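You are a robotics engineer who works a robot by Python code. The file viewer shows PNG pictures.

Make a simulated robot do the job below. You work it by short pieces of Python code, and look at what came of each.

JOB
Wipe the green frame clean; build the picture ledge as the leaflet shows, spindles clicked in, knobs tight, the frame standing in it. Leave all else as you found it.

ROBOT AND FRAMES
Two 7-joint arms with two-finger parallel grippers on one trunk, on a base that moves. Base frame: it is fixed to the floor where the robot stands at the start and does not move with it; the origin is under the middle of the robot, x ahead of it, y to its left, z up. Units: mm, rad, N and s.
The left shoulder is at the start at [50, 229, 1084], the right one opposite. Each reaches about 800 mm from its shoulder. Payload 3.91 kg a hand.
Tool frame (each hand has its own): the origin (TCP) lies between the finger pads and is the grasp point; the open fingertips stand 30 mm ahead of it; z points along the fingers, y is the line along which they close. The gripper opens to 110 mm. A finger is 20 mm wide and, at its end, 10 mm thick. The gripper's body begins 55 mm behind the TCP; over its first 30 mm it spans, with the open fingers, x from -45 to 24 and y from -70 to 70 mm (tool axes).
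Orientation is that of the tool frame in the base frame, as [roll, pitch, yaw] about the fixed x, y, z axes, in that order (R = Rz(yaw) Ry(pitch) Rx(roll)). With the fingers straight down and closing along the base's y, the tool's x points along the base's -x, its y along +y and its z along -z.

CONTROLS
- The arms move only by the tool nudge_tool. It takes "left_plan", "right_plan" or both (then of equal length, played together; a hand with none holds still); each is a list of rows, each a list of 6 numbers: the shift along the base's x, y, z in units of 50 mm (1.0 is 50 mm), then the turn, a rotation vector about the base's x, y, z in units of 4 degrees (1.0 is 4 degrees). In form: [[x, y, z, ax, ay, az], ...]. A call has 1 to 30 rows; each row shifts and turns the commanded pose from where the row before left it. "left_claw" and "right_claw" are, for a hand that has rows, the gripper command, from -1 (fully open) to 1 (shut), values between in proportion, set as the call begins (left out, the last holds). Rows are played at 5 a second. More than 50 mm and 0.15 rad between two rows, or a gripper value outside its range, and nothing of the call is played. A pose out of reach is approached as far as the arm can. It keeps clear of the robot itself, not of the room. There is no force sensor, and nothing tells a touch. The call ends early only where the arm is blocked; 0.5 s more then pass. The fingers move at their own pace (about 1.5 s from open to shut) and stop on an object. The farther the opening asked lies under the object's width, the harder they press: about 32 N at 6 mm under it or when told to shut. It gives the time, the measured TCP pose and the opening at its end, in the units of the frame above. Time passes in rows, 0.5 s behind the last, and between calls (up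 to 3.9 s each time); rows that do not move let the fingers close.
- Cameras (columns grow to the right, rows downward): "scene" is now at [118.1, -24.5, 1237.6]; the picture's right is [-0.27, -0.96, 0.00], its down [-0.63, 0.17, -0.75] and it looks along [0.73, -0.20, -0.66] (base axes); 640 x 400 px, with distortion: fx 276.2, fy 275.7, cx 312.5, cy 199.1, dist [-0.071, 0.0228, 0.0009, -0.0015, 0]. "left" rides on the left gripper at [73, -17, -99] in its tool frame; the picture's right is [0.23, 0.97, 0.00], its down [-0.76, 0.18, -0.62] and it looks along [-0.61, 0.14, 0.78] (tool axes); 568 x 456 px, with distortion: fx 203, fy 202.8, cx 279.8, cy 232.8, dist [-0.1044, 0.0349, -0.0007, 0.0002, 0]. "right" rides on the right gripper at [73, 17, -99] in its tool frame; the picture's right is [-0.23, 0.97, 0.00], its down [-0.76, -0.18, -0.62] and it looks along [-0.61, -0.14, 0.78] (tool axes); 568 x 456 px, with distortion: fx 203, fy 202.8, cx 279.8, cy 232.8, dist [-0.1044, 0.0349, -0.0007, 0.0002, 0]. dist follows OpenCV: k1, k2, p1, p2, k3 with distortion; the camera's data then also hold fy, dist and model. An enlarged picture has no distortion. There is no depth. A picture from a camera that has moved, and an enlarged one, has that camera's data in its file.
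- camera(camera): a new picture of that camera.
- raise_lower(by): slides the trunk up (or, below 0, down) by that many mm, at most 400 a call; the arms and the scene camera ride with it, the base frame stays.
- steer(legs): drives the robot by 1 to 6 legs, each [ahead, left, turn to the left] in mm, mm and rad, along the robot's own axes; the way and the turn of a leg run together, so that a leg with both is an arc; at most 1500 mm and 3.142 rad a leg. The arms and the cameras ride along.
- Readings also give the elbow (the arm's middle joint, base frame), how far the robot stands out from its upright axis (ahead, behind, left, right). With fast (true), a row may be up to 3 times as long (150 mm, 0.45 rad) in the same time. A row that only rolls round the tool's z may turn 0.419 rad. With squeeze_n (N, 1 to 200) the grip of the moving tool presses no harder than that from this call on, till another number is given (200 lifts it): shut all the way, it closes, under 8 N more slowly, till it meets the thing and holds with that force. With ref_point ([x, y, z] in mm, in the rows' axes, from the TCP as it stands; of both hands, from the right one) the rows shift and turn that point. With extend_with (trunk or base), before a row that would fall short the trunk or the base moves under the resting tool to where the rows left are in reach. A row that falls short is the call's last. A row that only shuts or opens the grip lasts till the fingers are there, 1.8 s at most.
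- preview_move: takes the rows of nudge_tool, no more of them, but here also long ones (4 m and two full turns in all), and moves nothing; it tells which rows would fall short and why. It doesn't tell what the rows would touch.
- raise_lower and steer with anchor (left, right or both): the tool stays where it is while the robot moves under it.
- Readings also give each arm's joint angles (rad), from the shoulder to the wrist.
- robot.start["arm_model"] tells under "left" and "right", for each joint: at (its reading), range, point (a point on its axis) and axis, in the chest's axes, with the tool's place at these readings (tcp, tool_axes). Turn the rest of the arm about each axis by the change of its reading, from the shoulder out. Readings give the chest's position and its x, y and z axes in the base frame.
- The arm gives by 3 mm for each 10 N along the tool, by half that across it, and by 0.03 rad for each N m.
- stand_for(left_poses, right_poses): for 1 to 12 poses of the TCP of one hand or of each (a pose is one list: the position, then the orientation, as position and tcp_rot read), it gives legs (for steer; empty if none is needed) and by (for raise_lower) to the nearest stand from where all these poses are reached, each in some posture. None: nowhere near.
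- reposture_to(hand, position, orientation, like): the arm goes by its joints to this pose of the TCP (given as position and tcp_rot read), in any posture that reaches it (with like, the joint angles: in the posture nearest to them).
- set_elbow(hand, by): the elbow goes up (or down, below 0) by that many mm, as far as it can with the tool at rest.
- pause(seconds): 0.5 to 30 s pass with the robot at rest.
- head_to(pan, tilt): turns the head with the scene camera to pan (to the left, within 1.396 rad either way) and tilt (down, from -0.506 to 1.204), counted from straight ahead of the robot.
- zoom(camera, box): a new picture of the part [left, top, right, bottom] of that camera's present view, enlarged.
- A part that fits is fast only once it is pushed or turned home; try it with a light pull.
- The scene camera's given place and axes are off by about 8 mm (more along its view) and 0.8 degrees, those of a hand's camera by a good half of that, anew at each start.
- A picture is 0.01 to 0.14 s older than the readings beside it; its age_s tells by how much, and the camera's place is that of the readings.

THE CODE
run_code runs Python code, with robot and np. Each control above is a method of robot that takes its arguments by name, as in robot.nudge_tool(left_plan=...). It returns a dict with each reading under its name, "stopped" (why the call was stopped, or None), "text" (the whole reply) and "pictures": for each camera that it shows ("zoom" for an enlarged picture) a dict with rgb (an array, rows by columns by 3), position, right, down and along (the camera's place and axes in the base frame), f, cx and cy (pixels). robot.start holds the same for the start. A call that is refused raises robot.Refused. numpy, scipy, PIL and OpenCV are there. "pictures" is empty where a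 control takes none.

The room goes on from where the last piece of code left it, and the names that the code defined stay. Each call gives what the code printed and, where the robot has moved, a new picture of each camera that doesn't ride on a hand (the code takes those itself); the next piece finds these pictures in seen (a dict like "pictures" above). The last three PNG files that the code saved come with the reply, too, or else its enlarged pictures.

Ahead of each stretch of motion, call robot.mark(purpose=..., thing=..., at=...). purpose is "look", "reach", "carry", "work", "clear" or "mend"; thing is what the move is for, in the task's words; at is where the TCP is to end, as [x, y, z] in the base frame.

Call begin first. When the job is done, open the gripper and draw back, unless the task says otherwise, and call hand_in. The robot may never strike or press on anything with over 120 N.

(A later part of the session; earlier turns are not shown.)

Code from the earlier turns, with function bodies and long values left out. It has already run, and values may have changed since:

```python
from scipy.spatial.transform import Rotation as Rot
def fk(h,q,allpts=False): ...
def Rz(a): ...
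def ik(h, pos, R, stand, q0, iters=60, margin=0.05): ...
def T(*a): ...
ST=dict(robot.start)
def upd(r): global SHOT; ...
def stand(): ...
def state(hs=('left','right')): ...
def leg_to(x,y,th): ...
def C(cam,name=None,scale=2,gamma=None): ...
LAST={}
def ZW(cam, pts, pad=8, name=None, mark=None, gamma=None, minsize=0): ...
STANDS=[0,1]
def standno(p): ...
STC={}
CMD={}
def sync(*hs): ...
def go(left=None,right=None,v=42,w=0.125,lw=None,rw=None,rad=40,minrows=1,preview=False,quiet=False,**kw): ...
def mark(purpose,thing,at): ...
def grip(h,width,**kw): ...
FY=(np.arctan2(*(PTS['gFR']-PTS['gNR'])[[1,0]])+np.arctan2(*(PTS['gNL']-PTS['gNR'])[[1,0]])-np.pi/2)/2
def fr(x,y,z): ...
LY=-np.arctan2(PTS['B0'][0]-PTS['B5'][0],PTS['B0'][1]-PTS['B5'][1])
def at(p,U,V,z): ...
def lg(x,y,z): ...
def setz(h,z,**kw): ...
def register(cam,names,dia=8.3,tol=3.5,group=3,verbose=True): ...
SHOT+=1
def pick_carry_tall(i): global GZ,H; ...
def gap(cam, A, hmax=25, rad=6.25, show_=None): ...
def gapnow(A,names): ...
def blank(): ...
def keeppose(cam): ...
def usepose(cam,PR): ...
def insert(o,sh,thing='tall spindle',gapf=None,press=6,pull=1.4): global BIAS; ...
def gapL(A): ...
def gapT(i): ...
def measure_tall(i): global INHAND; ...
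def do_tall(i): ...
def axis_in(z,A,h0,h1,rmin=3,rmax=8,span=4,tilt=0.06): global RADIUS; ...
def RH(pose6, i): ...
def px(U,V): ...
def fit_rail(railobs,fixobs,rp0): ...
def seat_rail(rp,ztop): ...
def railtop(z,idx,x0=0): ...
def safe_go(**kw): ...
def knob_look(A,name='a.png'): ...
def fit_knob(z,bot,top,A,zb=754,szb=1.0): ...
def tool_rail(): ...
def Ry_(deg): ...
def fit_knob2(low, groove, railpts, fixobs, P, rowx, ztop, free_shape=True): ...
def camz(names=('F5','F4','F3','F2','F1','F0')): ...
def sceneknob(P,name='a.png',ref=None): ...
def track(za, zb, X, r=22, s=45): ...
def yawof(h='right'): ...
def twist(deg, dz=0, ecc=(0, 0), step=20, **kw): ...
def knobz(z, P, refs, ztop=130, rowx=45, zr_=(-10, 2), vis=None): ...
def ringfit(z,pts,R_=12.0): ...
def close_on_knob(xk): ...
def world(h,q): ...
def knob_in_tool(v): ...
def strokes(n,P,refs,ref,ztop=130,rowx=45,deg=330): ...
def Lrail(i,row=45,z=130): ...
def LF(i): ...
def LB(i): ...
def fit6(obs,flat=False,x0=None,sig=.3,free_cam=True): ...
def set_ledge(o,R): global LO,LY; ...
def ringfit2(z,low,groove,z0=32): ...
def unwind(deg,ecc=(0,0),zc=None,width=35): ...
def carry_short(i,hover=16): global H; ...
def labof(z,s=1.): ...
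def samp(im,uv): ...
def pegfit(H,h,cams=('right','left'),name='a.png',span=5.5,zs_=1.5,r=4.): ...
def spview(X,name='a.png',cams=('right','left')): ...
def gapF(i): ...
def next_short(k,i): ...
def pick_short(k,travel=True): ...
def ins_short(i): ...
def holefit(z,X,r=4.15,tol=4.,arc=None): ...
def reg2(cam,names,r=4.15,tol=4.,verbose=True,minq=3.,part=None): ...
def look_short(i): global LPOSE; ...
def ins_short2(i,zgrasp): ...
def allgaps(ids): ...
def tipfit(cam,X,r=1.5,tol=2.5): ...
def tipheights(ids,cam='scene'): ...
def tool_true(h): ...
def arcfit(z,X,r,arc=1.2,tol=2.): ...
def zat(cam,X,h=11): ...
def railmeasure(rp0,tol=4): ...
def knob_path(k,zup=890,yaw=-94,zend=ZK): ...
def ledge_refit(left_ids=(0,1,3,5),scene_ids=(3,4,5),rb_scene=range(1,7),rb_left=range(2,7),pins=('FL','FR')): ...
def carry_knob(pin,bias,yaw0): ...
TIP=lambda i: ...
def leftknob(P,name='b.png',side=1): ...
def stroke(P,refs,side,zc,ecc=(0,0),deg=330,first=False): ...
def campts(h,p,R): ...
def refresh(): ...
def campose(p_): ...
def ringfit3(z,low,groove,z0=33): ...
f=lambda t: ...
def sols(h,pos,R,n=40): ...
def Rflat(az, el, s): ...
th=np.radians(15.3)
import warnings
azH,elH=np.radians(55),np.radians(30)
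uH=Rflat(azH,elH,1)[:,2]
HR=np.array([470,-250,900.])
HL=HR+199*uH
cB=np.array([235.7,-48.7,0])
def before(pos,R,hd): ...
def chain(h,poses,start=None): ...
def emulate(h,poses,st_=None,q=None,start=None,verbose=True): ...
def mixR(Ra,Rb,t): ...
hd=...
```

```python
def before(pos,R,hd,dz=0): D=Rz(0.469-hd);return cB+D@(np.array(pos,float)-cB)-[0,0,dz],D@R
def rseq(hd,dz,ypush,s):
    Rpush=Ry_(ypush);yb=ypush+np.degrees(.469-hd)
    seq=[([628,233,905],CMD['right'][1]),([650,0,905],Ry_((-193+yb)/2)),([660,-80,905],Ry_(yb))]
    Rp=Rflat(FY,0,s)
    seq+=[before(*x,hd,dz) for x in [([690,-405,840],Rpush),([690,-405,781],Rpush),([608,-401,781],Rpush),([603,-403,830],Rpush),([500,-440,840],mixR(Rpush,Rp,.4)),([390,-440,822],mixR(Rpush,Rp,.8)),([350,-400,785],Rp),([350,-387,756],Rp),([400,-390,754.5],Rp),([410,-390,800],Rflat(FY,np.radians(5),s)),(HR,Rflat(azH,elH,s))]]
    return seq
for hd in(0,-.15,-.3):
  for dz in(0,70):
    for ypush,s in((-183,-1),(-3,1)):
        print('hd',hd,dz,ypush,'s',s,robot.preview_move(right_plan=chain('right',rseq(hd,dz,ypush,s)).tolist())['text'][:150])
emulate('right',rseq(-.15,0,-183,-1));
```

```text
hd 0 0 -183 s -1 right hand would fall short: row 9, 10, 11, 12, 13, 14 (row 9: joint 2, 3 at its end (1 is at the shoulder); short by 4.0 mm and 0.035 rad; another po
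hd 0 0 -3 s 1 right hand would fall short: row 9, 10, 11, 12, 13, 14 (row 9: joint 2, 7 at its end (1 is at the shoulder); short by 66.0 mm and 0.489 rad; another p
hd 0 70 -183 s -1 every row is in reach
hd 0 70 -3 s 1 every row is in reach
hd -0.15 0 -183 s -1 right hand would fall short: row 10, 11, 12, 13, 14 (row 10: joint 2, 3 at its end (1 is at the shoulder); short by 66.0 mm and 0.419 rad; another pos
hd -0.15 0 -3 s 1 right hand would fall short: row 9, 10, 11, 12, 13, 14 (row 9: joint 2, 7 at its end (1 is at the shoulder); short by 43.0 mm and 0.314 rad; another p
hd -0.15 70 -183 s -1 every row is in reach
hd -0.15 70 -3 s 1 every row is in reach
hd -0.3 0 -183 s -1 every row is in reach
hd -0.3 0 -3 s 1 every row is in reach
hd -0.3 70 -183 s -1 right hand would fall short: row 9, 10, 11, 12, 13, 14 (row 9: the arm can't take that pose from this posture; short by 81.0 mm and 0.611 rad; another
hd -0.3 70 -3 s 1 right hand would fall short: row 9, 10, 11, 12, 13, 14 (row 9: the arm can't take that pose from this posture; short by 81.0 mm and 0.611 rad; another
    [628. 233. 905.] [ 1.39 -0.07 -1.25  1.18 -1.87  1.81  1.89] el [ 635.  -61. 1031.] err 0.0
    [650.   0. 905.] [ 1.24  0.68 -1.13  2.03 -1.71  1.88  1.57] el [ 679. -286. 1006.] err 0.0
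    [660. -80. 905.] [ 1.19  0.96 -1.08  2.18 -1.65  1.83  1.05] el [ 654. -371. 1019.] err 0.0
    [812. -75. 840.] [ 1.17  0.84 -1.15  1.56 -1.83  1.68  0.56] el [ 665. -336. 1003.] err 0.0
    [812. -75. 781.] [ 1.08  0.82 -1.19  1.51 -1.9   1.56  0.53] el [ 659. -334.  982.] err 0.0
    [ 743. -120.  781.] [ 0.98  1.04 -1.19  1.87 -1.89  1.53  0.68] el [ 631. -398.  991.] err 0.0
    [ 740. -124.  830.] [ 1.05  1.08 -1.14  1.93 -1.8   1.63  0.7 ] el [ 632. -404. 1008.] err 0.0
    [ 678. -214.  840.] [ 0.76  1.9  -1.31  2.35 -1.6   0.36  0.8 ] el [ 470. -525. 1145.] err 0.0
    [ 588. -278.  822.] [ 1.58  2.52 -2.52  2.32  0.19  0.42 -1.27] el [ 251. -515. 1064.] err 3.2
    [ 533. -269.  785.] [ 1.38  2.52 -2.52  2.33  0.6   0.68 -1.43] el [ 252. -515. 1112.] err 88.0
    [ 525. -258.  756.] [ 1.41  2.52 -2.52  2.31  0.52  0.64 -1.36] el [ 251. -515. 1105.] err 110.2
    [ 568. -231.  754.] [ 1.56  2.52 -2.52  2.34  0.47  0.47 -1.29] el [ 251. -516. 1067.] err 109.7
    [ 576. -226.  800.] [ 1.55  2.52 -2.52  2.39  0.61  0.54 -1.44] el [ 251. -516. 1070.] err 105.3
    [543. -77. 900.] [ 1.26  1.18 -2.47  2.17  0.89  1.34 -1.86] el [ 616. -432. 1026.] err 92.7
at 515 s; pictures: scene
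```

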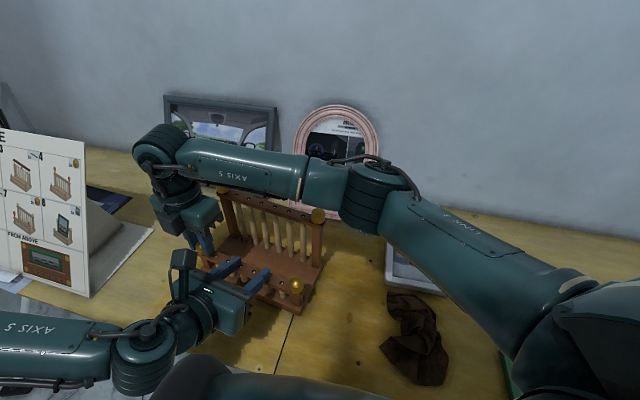

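```python
def rseq(hd,dz,s=-1):
    Rpush=Ry_(-183);Rp=Rflat(FY,0,s)
    return [before(*x,hd,dz) for x in [([745,-200,940],Ry_(-205)),([690,-405,840],Rpush),([690,-405,781],Rpush),([608,-401,781],Rpush),([603,-403,830],Rpush),([500,-425,840],mixR(Rpush,Rp,.4)),([390,-420,822],mixR(Rpush,Rp,.8)),([350,-395,785],Rp),([350,-387,756],Rp),([400,-390,754.5],Rp),([410,-390,800],Rflat(FY,np.radians(5),s)),(HR,Rflat(azH,elH,s))]]
def lseq(hd,dz,s):
    return [before(*x,hd,dz) for x in [(HL+60*uH,Rflat(azH+np.pi,-elH,s)),(HL,Rflat(azH+np.pi,-elH,s)),([610,10,1045],Rflat(np.radians(-158),np.radians(-55),s)),(lg(-20,0,290),Rflat(LY+np.pi,-np.radians(78),s)),(lg(36,0,255),Rflat(LY+np.pi,-np.radians(78),s)),(lg(45.8,0,193.6),Rflat(LY+np.pi,-np.pi/2+th,s)),(lg(60,0,260),Rflat(LY+np.pi,-np.pi/2+th,s))]]
for hd in(0,-.1,-.2):
  for dz in(90,120):
    print('hd',hd,dz,'R',robot.preview_move(right_plan=chain('right',rseq(hd,dz)).tolist())['text'][:130])
    for s in(1,-1): print('     L',s,robot.preview_move(left_plan=chain('left',lseq(hd,dz,s)).tolist())['text'][:130])
emulate('right',rseq(-.1,120));
for s in (1,-1): emulate('left',lseq(-.1,120,s));
```

```text
hd 0 90 R every row is in reach
     L 1 left hand would fall short: row 1, 2, 3, 4, 5, 6, 7 (row 1: the arm would meet the other arm; short by 64.0 mm and 0.82 rad; the l
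     L -1 left hand would fall short: row 1, 2, 3, 4, 5, 6, 7 (row 1: the arm would meet the other arm; short by 17.0 mm and 0.384 rad; anot
hd 0 120 R right hand would fall short: row 7, 8, 9, 10, 11, 12 (row 7: joint 3, 5 at its end (1 is at the shoulder); short by 98.0 mm and 0.
     L 1 left hand would fall short: row 1, 2, 3, 4, 5, 6, 7 (row 1: the arm would meet the other arm; short by 37.0 mm and 0.628 rad; the 
     L -1 left hand would fall short: row 1, 2, 3, 4, 5, 6, 7 (row 1: the arm would meet the other arm; short by 19.0 mm and 0.541 rad; anot
hd -0.1 90 R right hand would fall short: row 7, 8, 9, 10, 11, 12 (row 7: joint 3, 5 at its end (1 is at the shoulder); short by 78.0 mm and 0.
     L 1 left hand would fall short: row 1, 2, 3, 4, 5, 6, 7 (row 1: the arm would meet the other arm; short by 61.0 mm and 0.768 rad; the 
     L -1 left hand would fall short: row 3, 4, 5, 6, 7 (row 3: the arm would meet the other arm; short by 129.0 mm and 0.698 rad; another p
hd -0.1 120 R right hand would fall short: row 7, 8, 9, 10, 11, 12 (row 7: joint 5 at its end (1 is at the shoulder); short by 109.0 mm and 0.82
     L 1 left hand would fall short: row 1, 2, 3, 4, 5, 6, 7 (row 1: the arm would meet the other arm; short by 43.0 mm and 0.716 rad; the 
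     L -1 left hand would fall short: row 2, 3, 4, 5, 6, 7 (row 2: the arm would meet the other arm; short by 26.0 mm and 0.0 rad; another p
hd -0.2 90 R right hand would fall short: row 7, 8, 9, 10, 11, 12 (row 7: joint 3, 5 at its end (1 is at the shoulder); short by 84.0 mm and 0.
     L 1 left hand would fall short: row 1, 2, 3, 4, 5, 6, 7 (row 1: the arm would meet the other arm; short by 56.0 mm and 0.611 rad; anot
     L -1 left hand would fall short: row 4, 5, 6, 7 (row 4: joint 6, 7 at its end (1 is at the shoulder); short by 96.0 mm and 0.559 rad; a
hd -0.2 120 R right hand would fall short: row 7 (row 7: joint 5 at its end (1 is at the shoulder); short by 102.0 mm and 0.768 rad; another pos
     L 1 left hand would fall short: row 3, 4, 5, 6, 7 (row 3: the arm would meet the other arm; short by 85.0 mm and 0.454 rad; another po
     L -1 left hand would fall short: row 4, 5, 6, 7 (row 4: joint 6, 7 at its end (1 is at the shoulder); short by 102.0 mm and 0.593 rad; 
    [746.  98. 820.] [ 1.25  0.38 -1.31  1.37 -1.89  1.64  1.27] el [ 678. -194.  994.] err 0.0
    [ 810. -104.  720.] [ 1.05  0.87 -1.35  1.47 -1.88  1.36  0.55] el [ 652. -350.  979.] err 0.0
    [ 810. -104.  661.] [ 0.97  0.8  -1.38  1.34 -1.92  1.24  0.51] el [ 648. -335.  955.] err 0.0
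    [ 739. -145.  661.] [ 0.88  1.01 -1.41  1.69 -2.    1.2   0.69] el [ 623. -396.  968.] err 0.0
    [ 736. -149.  710.] [ 0.94  1.09 -1.38  1.82 -1.94  1.29  0.7 ] el [ 620. -412.  990.] err 0.0
    [ 661. -223.  720.] [ 0.86  1.67 -1.79  2.17 -2.81  0.17  1.81] el [ 513. -516. 1084.] err 0.0
    [ 566. -278.  702.] [ 1.48  2.35 -2.52  2.18 -2.81 -0.45  1.79] el [ 298. -533. 1084.] err 88.4
    [ 519. -279.  665.] [ 1.51  2.52 -2.52  2.15 -2.81 -0.6   2.02] el [ 250. -516. 1080.] err 164.8
    [ 514. -272.  636.] [ 1.5   2.52 -2.52  2.16 -2.81 -0.56  2.02] el [ 250. -516. 1081.] err 189.4
    [ 558. -248.  634.] [ 1.59  2.52 -2.52  2.2  -2.81 -0.44  2.03] el [ 251. -515. 1059.] err 191.2
    [ 566. -242.  680.] [ 1.63  2.52 -2.52  2.19 -2.81 -0.53  2.02] el [ 252. -515. 1050.] err 184.7
    [542. -92. 780.] [ 0.98  0.85 -2.52  1.74 -2.16 -1.69  1.16] el [ 634. -360.  949.] err 171.4
    [551. 132. 910.] [ 2.07  0.42 -2.51  1.81  0.29  0.87 -0.58] el [ 355.  395. 1204.] err 0.0
    [549.  80. 880.] [ 1.97  0.33 -2.45  1.84  0.33  0.71 -0.61] el [ 385.  380. 1182.] err 0.0
    [519. 202. 925.] [ 2.24  0.35 -2.52  1.74 -0.26  1.18 -0.57] el [ 347.  368. 1251.] err 0.0
    [473. 316. 938.] [ 2.41  0.65 -2.52  1.96 -0.89  1.23 -0.89] el [ 256.  415. 1259.] err 0.0
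    [526. 336. 903.] [ 2.23  0.55 -2.49  1.73 -0.89  1.2  -0.97] el [ 306.  410. 1234.] err 0.0
    [535. 339. 841.] [ 2.05  0.49 -2.5   1.62 -0.9   1.15 -1.01] el [ 341.  410. 1196.] err 0.0
    [548. 344. 908.] [ 2.16  0.49 -2.45  1.57 -0.83  1.31 -1.05] el [ 328.  404. 1223.] err 0.0
    [551. 132. 910.] [ 2.07  0.4  -2.52  1.81 -2.81 -0.87 -0.6 ] el [ 359.  391. 1204.] err 7.1
    [549.  80. 880.] [ 1.98  0.32 -2.46  1.84 -2.78 -0.72 -0.63] el [ 386.  377. 1185.] err 1.9
    [519. 202. 925.] [ 2.53 -0.01 -2.52  1.98 -2.81 -0.88 -0.72] el [ 352.  248. 1325.] err 149.8
    [473. 316. 938.] [ 2.92 -0.35 -2.52  2.45 -2.81 -0.36 -1.31] el [ 299.  105. 1357.] err 206.6
    [526. 336. 903.] [ 2.92 -0.35 -2.52  2.41 -2.81 -0.33 -1.3 ] el [ 299.  105. 1357.] err 233.9
    [535. 339. 841.] [ 2.92 -0.35 -2.52  2.44 -2.81 -0.34 -1.3 ] el [ 299.  105. 1357.] err 249.4
    [548. 344. 908.] [ 2.92 -0.35 -2.52  2.35 -2.81 -0.42 -1.29] el [ 299.  105. 1357.] err 254.4
at 515 s; pictures: scene
```

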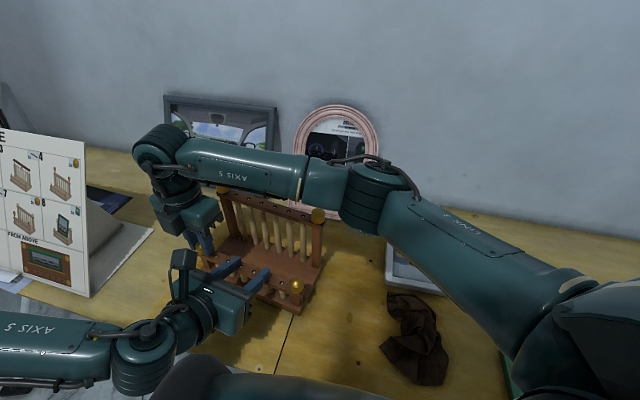

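```python
for hd,dz in((-.15,60),(-.15,110),(-.25,110)):
    st2=(235,-50,hd,1080+dz);Rp=Rflat(FY,0,-1)
    qa,e,er,Pj=ik('right',[603,-403,830],Ry_(-183),st2,[.94,1.09,-1.38,1.82,-1.94,1.29,.7])
    qb,e2,er2,Pj=ik('right',[335,-386,800],Rp,st2,[-.1,1.1,-1.4,2.0,-1.85,-1.5,.82])
    print(hd,dz,qa.round(2),qb.round(2),round(e2,1),Pj[3].round(0))
    for t in np.linspace(0,1,7):
        tc,Rt=fk('right',qa+t*(qb-qa));Rb=Rz(hd);tc=Rb@tc+[235,-50,1080+dz];Rt=Rb@Rt
        pts=tc+np.array([[a,b,c] for a in(-10,10) for b in(-36,36) for c in(30,)]+[[a,b,-55] for a in(-24,24) for b in(-57,57)])@Rt.T
        print('    ',tc.round(0),'lowest',pts[pts[:,2].argmin()].round(0))
    emulate('right',[([345,-387,756],Rp),([400,-390,754.5],Rp),([410,-390,800],Rflat(FY,np.radians(5),-1)),(HR,Rflat(azH,elH,-1))],st2,qb,(np.array([335,-386,800.]),Rp))
```

```text
-0.15 60 [ 1.06  1.08 -1.33  1.88 -1.86  1.44  0.7 ] [-0.32  1.26 -1.5   1.98 -1.83 -1.68  0.83] 0.0 [ 173. -565. 1032.]
     [ 603. -403.  830.] lowest [ 591. -438.  800.]
     [ 588. -343.  758.] lowest [ 580. -366.  717.]
     [ 560. -297.  722.] lowest [ 556. -305.  675.]
     [ 523. -278.  715.] lowest [ 525. -273.  667.]
     [ 476. -290.  728.] lowest [ 487. -277.  684.]
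     [ 414. -330.  757.] lowest [ 349. -327.  706.]
     [ 335. -386.  800.] lowest [ 281. -359.  743.]
    [ 345. -387.  756.] [-0.28  1.15 -1.48  1.82 -1.8  -1.64  0.89] el [ 171. -550. 1001.] err 0.0
    [ 400. -390.  754.] [-0.18  1.16 -1.42  1.85 -1.72 -1.51  0.89] el [ 186. -553.  999.] err 0.0
    [ 410. -390.  800.] [-0.18  1.23 -1.41  1.97 -1.76 -1.55  0.84] el [ 189. -564. 1019.] err 0.1
    [ 470. -250.  900.] [ 0.26  1.18 -1.41  1.97 -2.57 -1.21  1.54] el [ 247. -565. 1008.] err 0.0
-0.15 110 [ 0.98  1.04 -1.37  1.81 -1.94  1.34  0.69] [-0.29  1.13 -1.49  1.78 -1.81 -1.66  0.9 ] 0.0 [ 169. -547. 1046.]
     [ 603. -403.  830.] lowest [ 595. -367.  800.]
     [ 587. -344.  764.] lowest [ 578. -367.  723.]
     [ 561. -301.  731.] lowest [ 556. -309.  684.]
     [ 526. -284.  723.] lowest [ 527. -280.  676.]
     [ 480. -297.  734.] lowest [ 490. -285.  689.]
     [ 417. -335.  759.] lowest [ 351. -331.  710.]
     [ 335. -386.  800.] lowest [ 279. -407.  743.]
    [ 345. -387.  756.] [-0.25  1.02 -1.47  1.6  -1.79 -1.63  0.98] el [ 170. -528. 1016.] err 0.0
    [ 400. -390.  754.] [-0.16  1.02 -1.43  1.63 -1.73 -1.51  0.97] el [ 187. -531. 1013.] err 0.0
    [ 410. -390.  800.] [-0.16  1.1  -1.42  1.76 -1.77 -1.55  0.92] el [ 189. -545. 1033.] err 0.1
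    [ 470. -250.  900.] [ 0.3   1.06 -1.52  1.77 -2.58 -1.31  1.53] el [ 262. -550. 1029.] err 0.0
-0.25 110 [ 1.02  0.88 -1.38  1.71 -1.95  1.39  0.64] [-0.21  1.15 -1.48  1.81 -1.84 -1.53  0.91] 0.0 [ 131. -544. 1049.]
     [ 603. -403.  830.] lowest [ 595. -367.  800.]
     [ 587. -350.  763.] lowest [ 578. -374.  722.]
     [ 560. -311.  729.] lowest [ 556. -321.  682.]
     [ 524. -295.  722.] lowest [ 526. -292.  674.]
     [ 477. -306.  733.] lowest [ 488. -295.  688.]
     [ 415. -339.  759.] lowest [ 348. -335.  710.]
     [ 335. -386.  800.] lowest [ 281. -359.  743.]
    [ 345. -387.  756.] [-0.18  1.03 -1.47  1.62 -1.83 -1.51  0.99] el [ 135. -525. 1017.] err 0.0
    [ 400. -390.  754.] [-0.09  1.02 -1.43  1.64 -1.78 -1.39  0.98] el [ 152. -526. 1011.] err 0.0
    [ 410. -390.  800.] [-0.08  1.09 -1.41  1.77 -1.8  -1.42  0.93] el [ 152. -539. 1029.] err 0.1
    [ 470. -250.  900.] [ 0.4   0.99 -1.55  1.74 -2.62 -1.26  1.62] el [ 236. -543. 1019.] err 0.0
at 515 s; pictures: none, as the robot has not moved
```

```python
def before(pos,R,S_): D=Rz(0.469-S_[2]);return cB+D@(np.array(pos,float)-[S_[0],S_[1],0])-[0,0,S_[3]],D@R
def rseq(S_,s=-1,bias=0):
    Rpush=Ry_(-183);Rp=Rflat(FY,0,s);B=Rz(np.radians(bias))
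    return [before(*x,S_) for x in [([690,-200,940],Ry_(-205)),([690,-405,840],Rpush),([690,-405,781],Rpush),([608,-401,781],Rpush),([603,-403,830],Rpush),([500,-410,840],B@mixR(Rpush,Rp,.4)),([390,-405,822],Rz(np.radians(bias/2))@mixR(Rpush,Rp,.8)),([350,-390,785],Rp),([350,-387,756],Rp),([400,-390,754.5],Rp),([410,-390,800],Rflat(FY,np.radians(5),s)),(HR,Rflat(azH,elH,s))]]
for S_ in[(140,-20,-.1,110),(140,-20,-.2,110),(120,-20,0,110),(100,-20,-.1,110),(140,-20,-.1,60)]:
    for bias in(0,-20,-40):
        print(S_,bias,robot.preview_move(right_plan=chain('right',rseq(S_,-1,bias)).tolist())['text'][:130])
emulate('right',rseq((140,-20,-.1,110),-1,-30));
```

```text
(140, -20, -0.1, 110) 0 every row is in reach
(140, -20, -0.1, 110) -20 every row is in reach
(140, -20, -0.1, 110) -40 right hand would fall short: row 7 (row 7: joint 5 at its end (1 is at the shoulder); short by 109.0 mm and 0.681 rad; another pos
(140, -20, -0.2, 110) 0 every row is in reach
(140, -20, -0.2, 110) -20 every row is in reach
(140, -20, -0.2, 110) -40 every row is in reach
(120, -20, 0, 110) 0 right hand would fall short: row 7, 8, 9, 10, 11, 12 (row 7: the arm can't take that pose from this posture; short by 100.0 mm and
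(120, -20, 0, 110) -20 right hand would fall short: row 7 (row 7: joint 5 at its end (1 is at the shoulder); short by 111.0 mm and 0.733 rad; another pos
(120, -20, 0, 110) -40 every row is in reach
(100, -20, -0.1, 110) 0 right hand would fall short: row 3 (row 3: the arm is stretched; short by 46.0 mm and 0.0 rad; another posture of the arm reaches 
(100, -20, -0.1, 110) -20 right hand would fall short: row 3 (row 3: the arm is stretched; short by 46.0 mm and 0.0 rad; another posture of the arm reaches 
(100, -20, -0.1, 110) -40 right hand would fall short: row 3 (row 3: the arm is stretched; short by 46.0 mm and 0.0 rad; another posture of the arm reaches 
(140, -20, -0.1, 60) 0 right hand would fall short: row 7, 8, 9, 10, 11, 12 (row 7: joint 3, 5 at its end (1 is at the shoulder); short by 65.0 mm and 0.
(140, -20, -0.1, 60) -20 right hand would fall short: row 7, 8, 9, 10, 11, 12 (row 7: joint 5 at its end (1 is at the shoulder); short by 97.0 mm and 0.646
(140, -20, -0.1, 60) -40 every row is in reach
    [796.  96. 830.] [ 1.3   0.34 -1.29  1.15 -1.88  1.63  1.1 ] el [ 679. -181. 1007.] err 0.0
    [906. -77. 730.] [ 1.17  0.58 -1.31  0.86 -1.84  1.38  0.22] el [ 676. -259.  981.] err 0.0
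    [906. -77. 671.] [ 1.1   0.48 -1.32  0.66 -1.85  1.26  0.12] el [ 667. -231.  957.] err 0.0
    [ 835. -118.  671.] [ 0.99  0.8  -1.34  1.26 -1.89  1.26  0.41] el [ 650. -333.  959.] err 0.0
    [ 832. -122.  720.] [ 1.05  0.88 -1.32  1.39 -1.87  1.36  0.45] el [ 651. -352.  979.] err 0.0
    [ 749. -183.  730.] [ 0.39  1.41 -1.07  2.12 -2.81  0.7   2.23] el [ 550. -489. 1022.] err 0.0
    [ 654. -238.  712.] [-0.91  0.37  0.22  2.06 -2.81 -0.11  1.45] el [ 242. -435.  889.] err 0.0
    [ 612. -247.  675.] [-0.88  0.4   0.05  1.74 -2.79 -0.71  1.6 ] el [ 253. -437.  884.] err 0.0
    [ 610. -245.  646.] [-0.81  0.39  0.    1.61 -2.81 -0.77  1.6 ] el [ 263. -427.  868.] err 0.0
    [ 654. -220.  644.] [-0.68  0.39 -0.01  1.59 -2.8  -0.67  1.6 ] el [ 289. -414.  845.] err 0.0
    [ 663. -215.  690.] [-0.71  0.39  0.03  1.71 -2.79 -0.66  1.59] el [ 282. -419.  852.] err 0.0
    [638. -65. 790.] [ 0.06  0.91 -0.9   1.57 -2.81 -1.21  1.94] el [ 512. -433.  880.] err 0.0
at 515 s; pictures: scene
```

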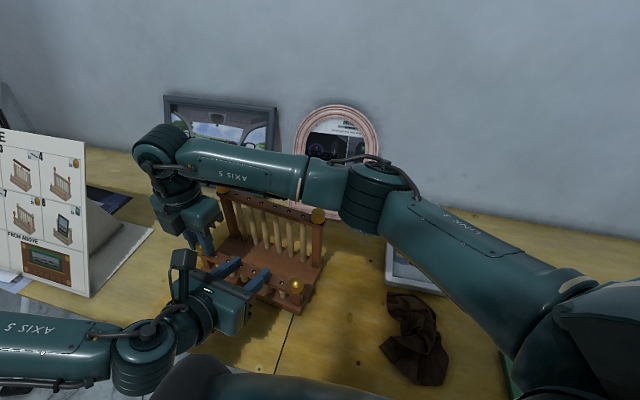

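```python
for S_ in[(150,-25,-.15,110),(180,-35,-.15,110),(235,-49,-.2,110)]:
    for bias in(15,30,45):
        print(S_,bias,robot.preview_move(right_plan=chain('right',rseq(S_,-1,bias)).tolist())['text'][:130])
emulate('right',rseq((150,-25,-.15,110),-1,30));
```

```text
(150, -25, -0.15, 110) 15 every row is in reach
(150, -25, -0.15, 110) 30 every row is in reach
(150, -25, -0.15, 110) 45 every row is in reach
(180, -35, -0.15, 110) 15 right hand would fall short: row 7 (row 7: the arm can't take that pose from this posture; short by 85.0 mm and 0.698 rad; another
(180, -35, -0.15, 110) 30 every row is in reach
(180, -35, -0.15, 110) 45 every row is in reach
(235, -49, -0.2, 110) 15 right hand would fall short: row 7 (row 7: the arm can't take that pose from this posture; short by 93.0 mm and 0.768 rad; another
(235, -49, -0.2, 110) 30 every row is in reach
(235, -49, -0.2, 110) 45 every row is in reach
    [777. 122. 830.] [ 1.31  0.28 -1.31  1.14 -1.88  1.63  1.1 ] el [ 675. -160. 1007.] err 0.0
    [896. -45. 730.] [ 1.18  0.52 -1.33  0.86 -1.85  1.39  0.23] el [ 676. -241.  981.] err 0.0
    [896. -45. 671.] [ 1.11  0.42 -1.34  0.66 -1.86  1.27  0.13] el [ 666. -213.  957.] err 0.0
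    [827. -89. 671.] [ 1.01  0.75 -1.36  1.26 -1.91  1.27  0.42] el [ 654. -317.  956.] err 0.0
    [824. -94. 720.] [ 1.07  0.82 -1.34  1.39 -1.88  1.37  0.46] el [ 657. -335.  976.] err 0.0
    [ 744. -159.  730.] [ 0.63  1.35 -1.15  1.75 -1.17  0.7  -0.14] el [ 569. -474. 1015.] err 0.0
    [ 652. -219.  712.] [-0.28  1.46 -0.96  1.88  1.11  0.81 -2.  ] el [ 518. -509. 1029.] err 0.1
    [ 610. -230.  675.] [-0.43  1.07 -0.96  1.74  1.32  1.26 -2.14] el [ 451. -496.  927.] err 0.0
    [ 609. -227.  646.] [-0.38  0.98 -0.98  1.62  1.28  1.25 -2.09] el [ 442. -483.  904.] err 0.0
    [ 651. -201.  644.] [-0.28  0.95 -0.96  1.59  1.31  1.14 -2.1 ] el [ 454. -470.  892.] err 0.0
    [ 659. -195.  690.] [-0.3   1.02 -0.92  1.72  1.32  1.18 -2.14] el [ 461. -480.  908.] err 0.0
    [627. -46. 790.] [ 0.27  0.94 -1.19  1.58  0.45  1.23 -1.3 ] el [ 544. -421.  893.] err 0.0
at 515 s; pictures: scene
```

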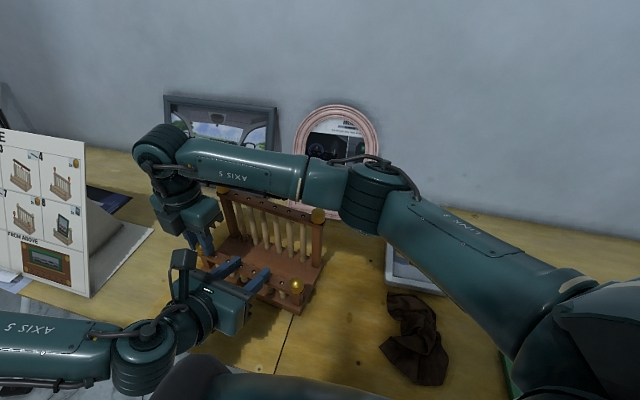

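```python
mark('clear','knob',CMD['right'][0]+[0,0,120]);grip('right',38)
if ST['right_width']>34:
    r=upd(robot.raise_lower(by=120));sync();state()
    if ST['right_position'][2]>964 and not r['stopped']:
        mark('reach','green frame',[648,-28,972])
        r=upd(robot.steer(legs=[leg_to(165,-30,-.15)]));STANDS.append(SHOT);sync();state()
C('scene','a.png',2);
```

```text
right w 37.8 err [-0.94  1.03 -3.6   2.08 -2.53  0.9 ]
STOPPED the arm was blocked (the scanner: something stands in the trunk's way); the commanded pose is now the measured one
left [583.8, 130.6, 914.5] [-3.141, -1.138, -0.211] w 50.1 q [1.381, 0.597, -2.082, 2.271, -0.236, -1.042, -1.408] el [337.0, 436.8, 1106.7]
right [630.3, 234.4, 935.9] [-3.139, -0.002, -0.226] w 37.8 q [1.29, -0.066, -1.288, 1.176, -1.953, 1.728, 1.866] el [631.7, -63.3, 1085.3]
t 518.2 chest [234.9, -52.4, 1165.3] [235.7, -48.7, 0.469]
at 518 s; pictures: scene, a.png
```

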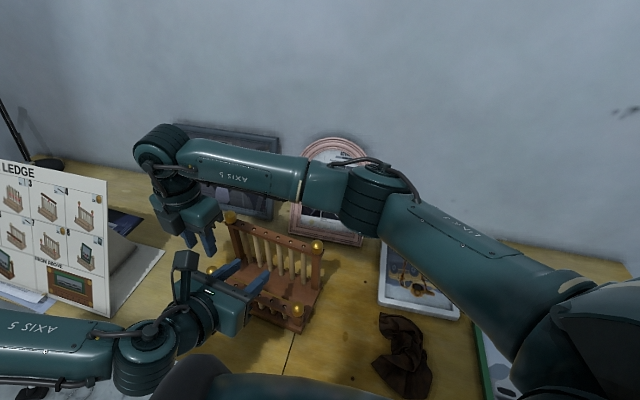

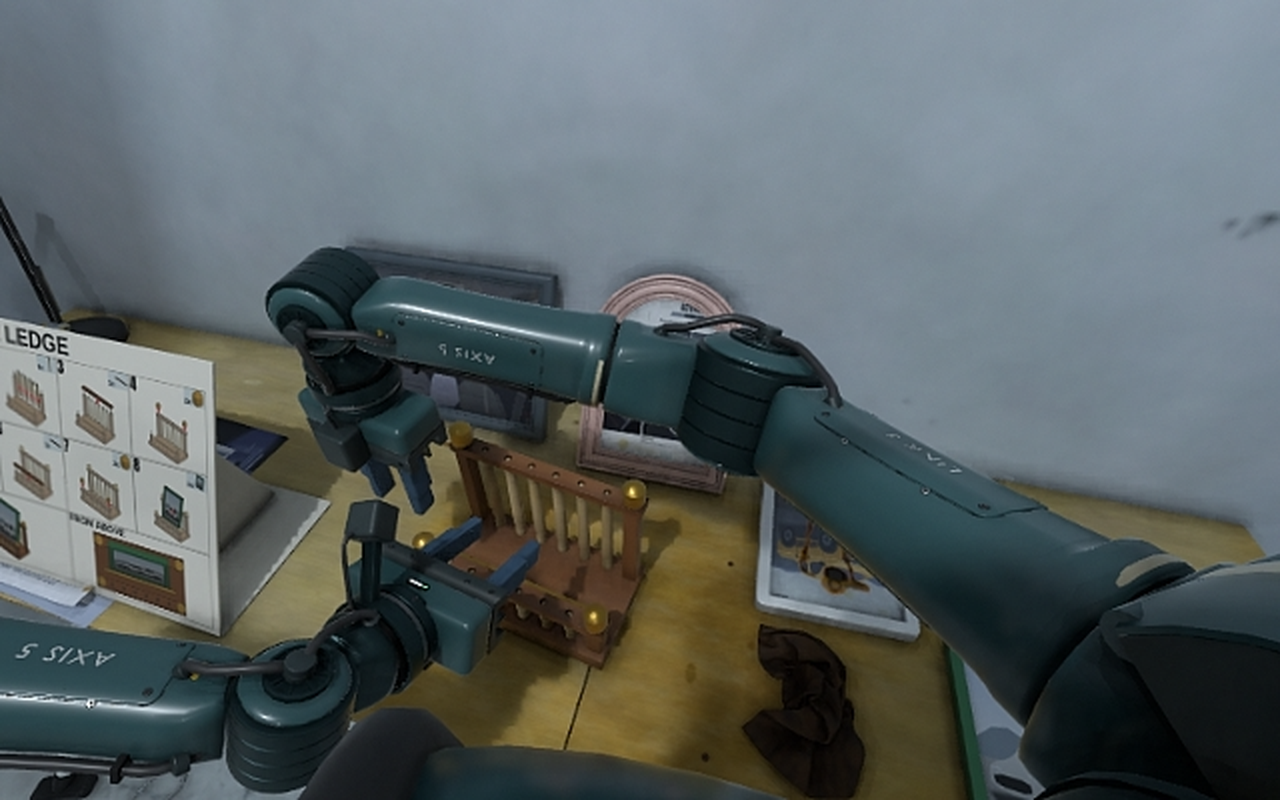

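```python
p=CMD['right'][0];mark('reach','green frame',[576,-288,975])
safe_go(right=[([p[0],p[1],975],None,15),([715,-20,975],Ry_(-150))],v=44) if abs(yawof()-167)<2 else None
state()
if ST['right_position'][2]>965:
    r=upd(robot.steer(legs=[leg_to(165,-30,-.15)]));STANDS.append(SHOT);sync();state()
C('scene','a.png',2);
```

```text
right N 10 [713.4, -19.7, 975.4] err [-1.6   0.3   0.4  -2.74 -0.44  5.4 ] w 37.8
left [583.8, 130.9, 914.7] [3.14, -1.138, -0.211] w 50.1 q [1.368, 0.595, -2.087, 2.26, -0.25, -1.038, -1.403] el [335.4, 433.8, 1108.7]
right [713.4, -19.7, 975.4] [3.139, 0.001, 0.529] w 37.8 q [1.332, 0.787, -1.286, 1.874, -1.7, 1.728, 0.993] el [681.4, -315.4, 1120.2]
t 520.5 chest [234.9, -51.6, 1170.5] [235.7, -48.7, 0.469]
left [555.2, -81.8, 915.6] [3.139, -1.137, -0.827] w 50.1 q [1.368, 0.595, -2.087, 2.26, -0.25, -1.04, -1.405] el [527.8, 308.1, 1107.2]
right [574.3, -279.8, 975.0] [3.141, 0.001, -0.089] w 37.8 q [1.332, 0.787, -1.286, 1.873, -1.7, 1.73, 0.997] el [377.5, -501.5, 1120.7]
t 522.6 chest [166.2, -30.4, 1170.6] [168.4, -29.0, -0.144]
at 523 s; pictures: scene, a.png
```

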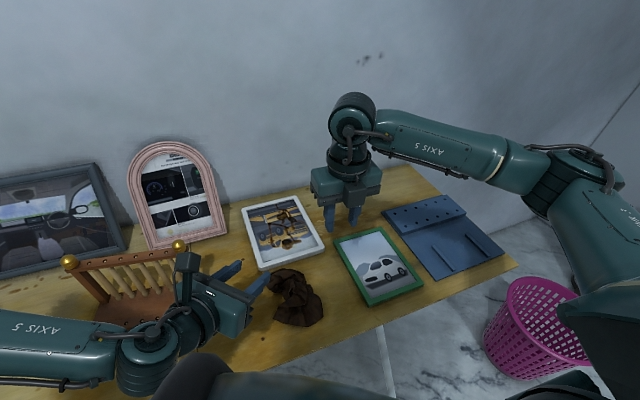

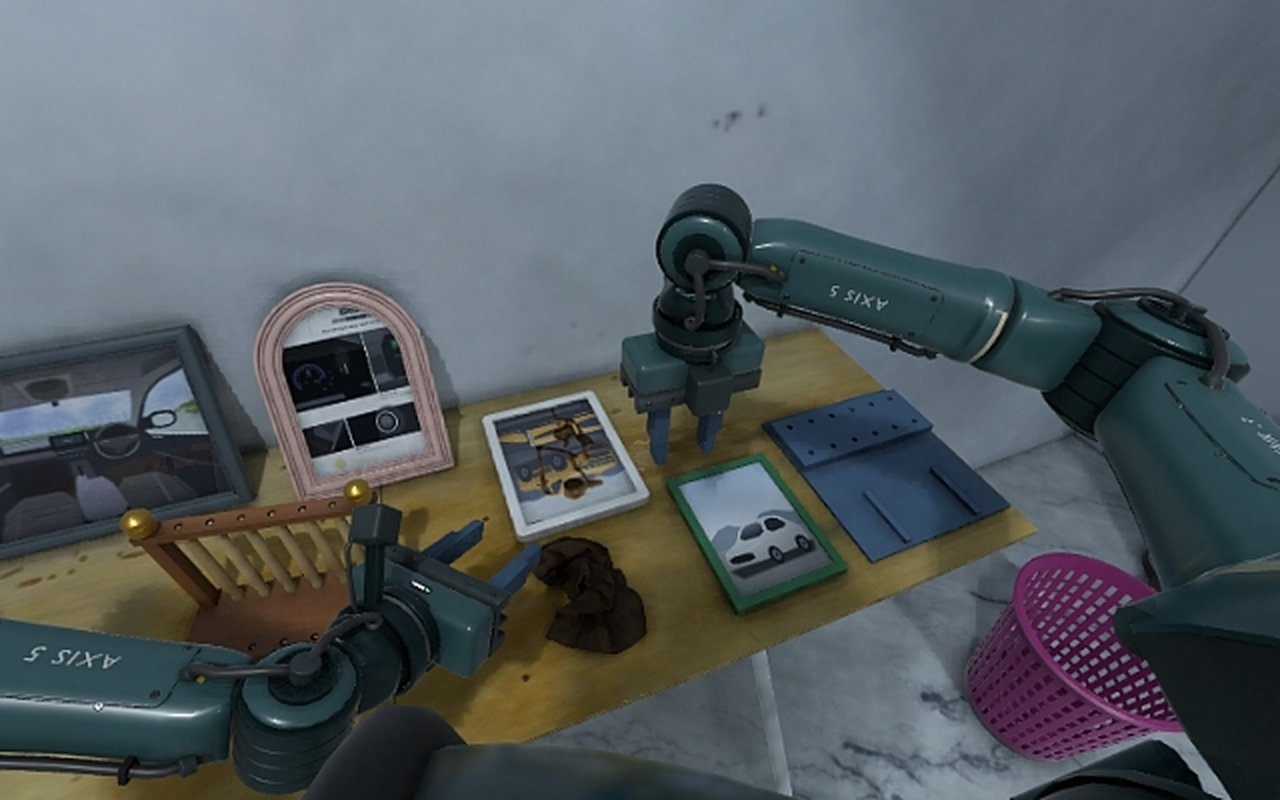

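```python
print(STC,STANDS,standno(LAST['scene']) if 'scene' in LAST else None)
zf=ZW('scene',[fr(x,y,z) for x in(-165,110) for y in(-105,90) for z in(747,761)],2,'a.png',gamma=.8,mark=[fr(x,y,761) for x in(-99.5,99.5) for y in(-75.5,75.5)])
zr=ZW('right',[fr(x,y,z) for x in(-110,110) for y in(-85,85) for z in(747,761)],2,'b.png',gamma=.8,mark=[fr(x,y,761) for x in(-99.5,99.5) for y in(-75.5,75.5)])
print(standno(zf))
```

```text
{0: array([-1.4 ,  0.09, -0.  ]), 1: array([-0.77,  0.14, -0.  ]), 2: array([0., 0., 0.])} [0, 1, 13, 255] 2
3
at 523 s; pictures: a.png, b.png
```

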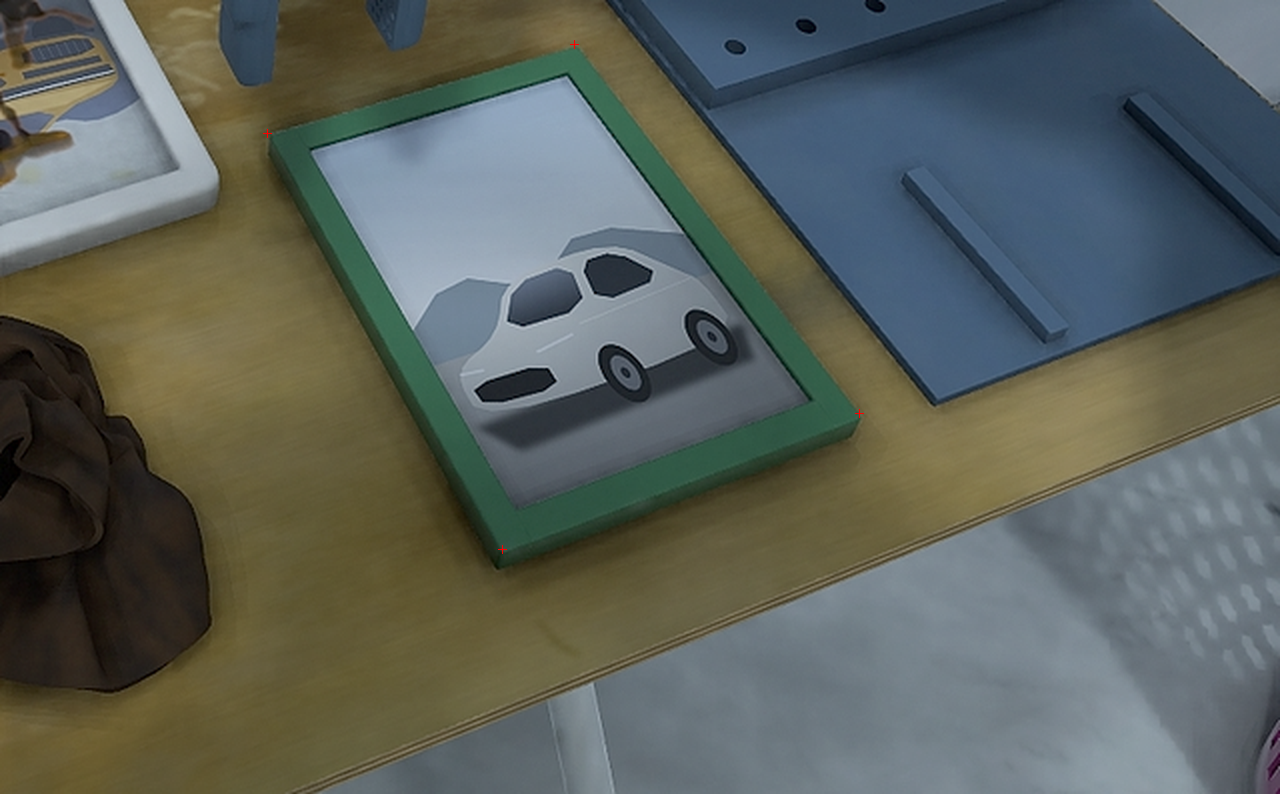

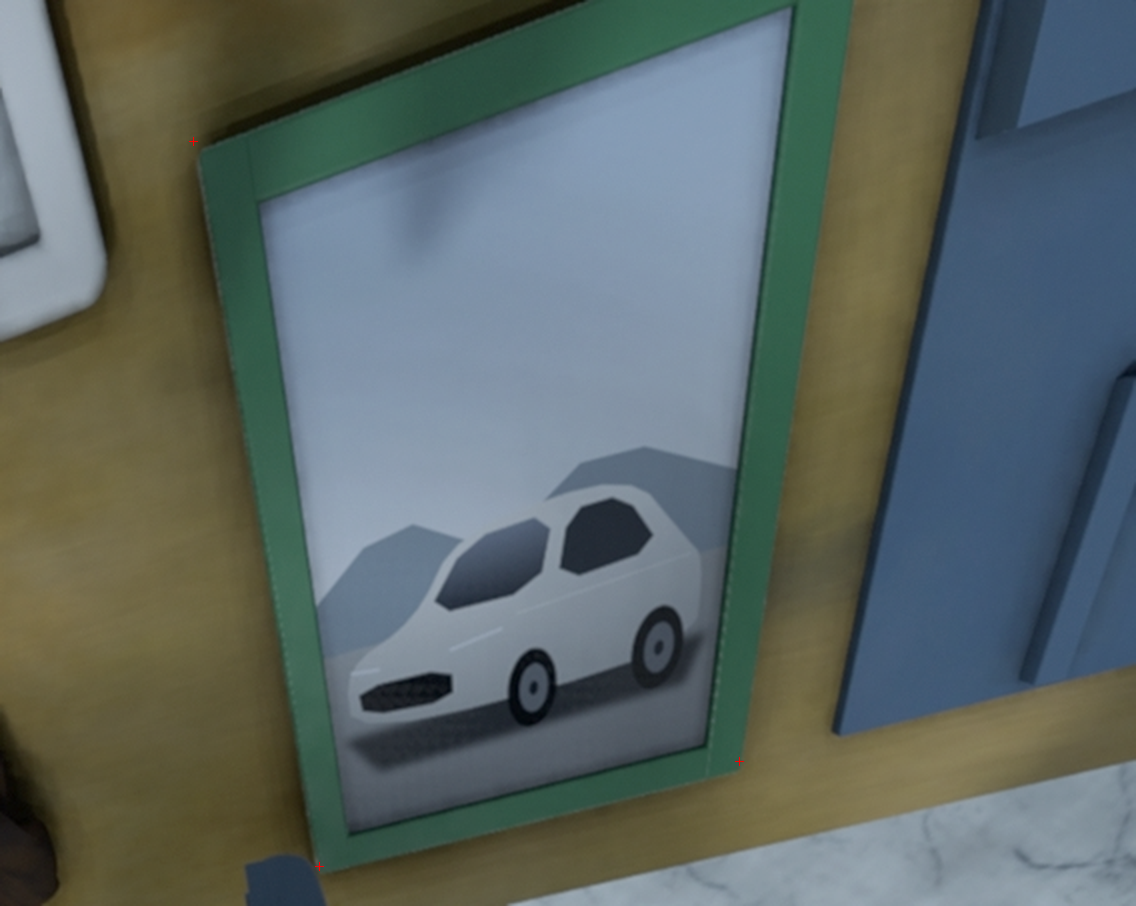

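```python
cs=np.array([at(zf,*u,761) for u in[(271,135),(573,47),(859,417),(503,552)]]);print(cs)
cr=np.array([at(zr,*u,761) for u in[(204,151),(741,768),(320,872)]]);print(cr)
print('edge',[at(zf,*u,747.7).round(1) for u in[(295,791),(800,587),(1275,394)]],[at(zr,*u,747.7).round(1) for u in[(510,905),(1135,763)]])
print(T((zf,271,135),(zr,204,151)),T((zf,859,417),(zr,741,768)),T((zf,503,552),(zr,320,872)))
print('inner',[at(zr,*u,761).round(1) for u in[(259,203),(792,6),(706,746),(349,833)]])
```

```text
[[ 682.12 -330.38  761.  ]
 [ 674.04 -478.72  761.  ]
 [ 475.47 -468.51  761.  ]
 [ 483.63 -318.64  761.  ]]
[[ 681.07 -331.49  761.  ]
 [ 473.75 -470.76  761.  ]
 [ 482.25 -318.84  761.  ]]
edge [array([ 447.2, -219.3,  747.7]), array([ 436.2, -412.6,  747.7]), array([ 424.1, -632. ,  747.7])] [array([ 435.8, -391.2,  747.7]), array([ 421.6, -618.1,  747.7])]
(array([ 681.39, -330.81,  761.48]), [0.7, 0.7]) (array([ 474.99, -468.8 ,  762.44]), [1.1, 1.1]) (array([ 483.06, -318.47,  762.22]), [0.4, 0.4])
inner [array([ 667.9, -342.2,  761. ]), array([ 660.4, -467.6,  761. ]), array([ 486.1, -458.3,  761. ]), array([ 494.3, -332.5,  761. ])]
at 523 s; pictures: none, as the robot has not moved
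```

```python
FC=np.array([578.3,-399.5,761.]);FY=np.radians(-3.15);Rpush=Ry_(-183.15)
a=fr(99.5+17,0,782.5);mark('reach','green frame',a)
safe_go(right=[(fr(99.5+17,0,850),Rpush,35),(a,Rpush)],v=38,rw=84);state()
ZW('right',[fr(x,y,z) for x in(20,135) for y in(-85,85) for z in(747,775)],2,'b.png',gamma=.8)
ZW('scene',[fr(x,y,z) for x in(-105,135) for y in(-85,85) for z in(747,775)],2,'a.png',gamma=.8);
```

```text
right N 10 [693.4, -405.8, 781.1] err [-1.22  0.1  -1.4  -2.59  0.15 -6.02] w 84.2
left [555.0, -82.2, 915.7] [3.141, -1.137, -0.827] w 50.1 q [1.368, 0.595, -2.087, 2.26, -0.25, -1.038, -1.405] el [527.8, 308.1, 1107.2]
right [693.4, -405.8, 781.1] [3.139, 0.0, -0.061] w 84.2 q [1.126, 0.548, -1.372, 0.897, -1.848, 1.307, 0.262] el [406.6, -443.6, 1055.1]
t 525.0 chest [166.0, -30.6, 1170.6] [168.2, -29.0, -0.146]
at 525 s; pictures: scene, b.png, a.png
```

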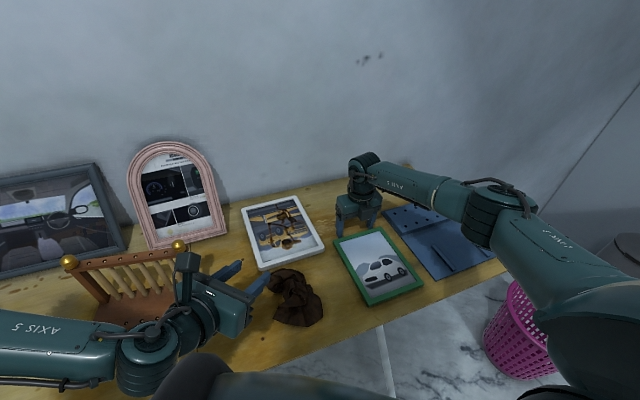

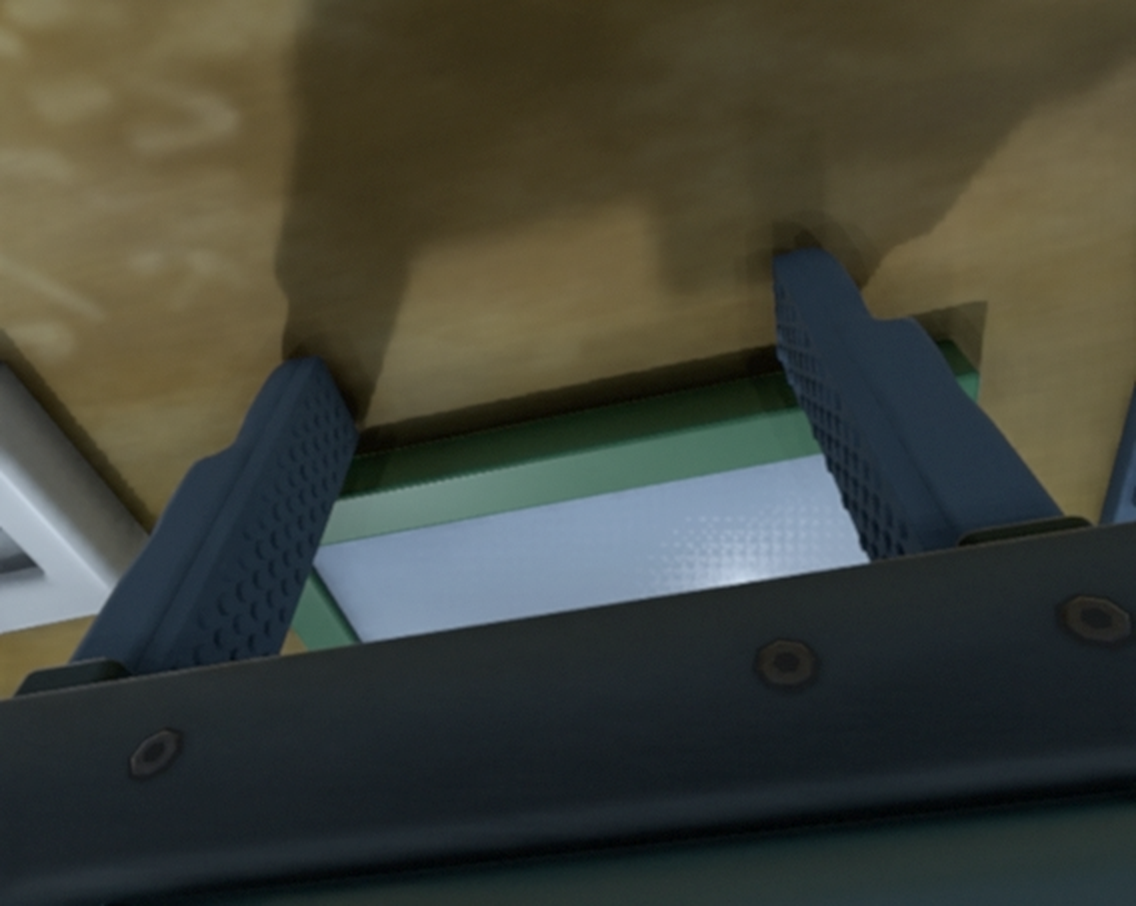

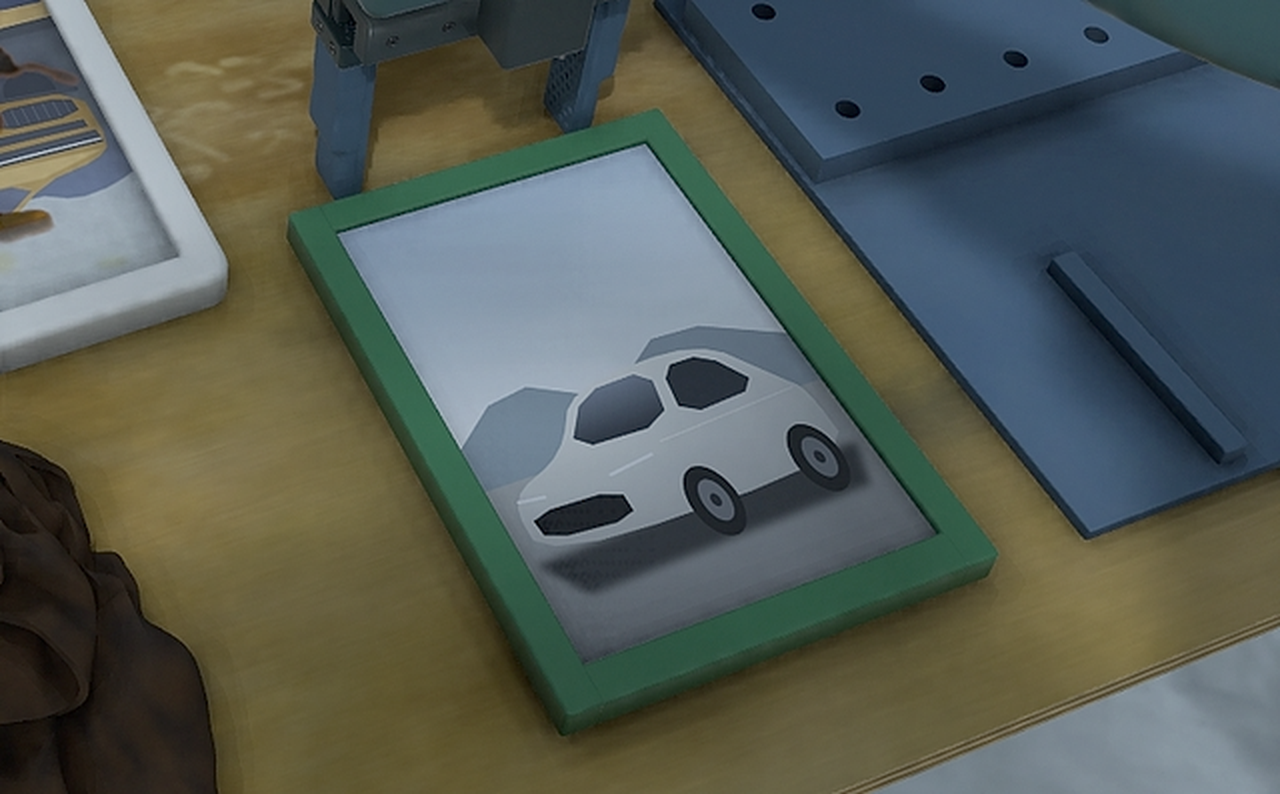

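```python
e_=fr(99.5+10-86,0,782.5);mark('work','green frame (slide it to the edge)',e_)
go(right=[(e_,Rpush)],v=12)
FC=fr(-86,0,761)
zf=ZW('scene',[fr(x,y,z) for x in(-115,125) for y in(-95,95) for z in(747,761)],2,'a.png',gamma=.8,mark=[fr(x,y,761) for x in(-99.5,99.5) for y in(-75.5,75.5)])
```

```text
right N 10 [600.9, -402.8, 783.1] err [-0.86 -2.01  0.6  -2.71 -1.84 -8.02] w 84.2
at 527 s; pictures: scene, a.png
```

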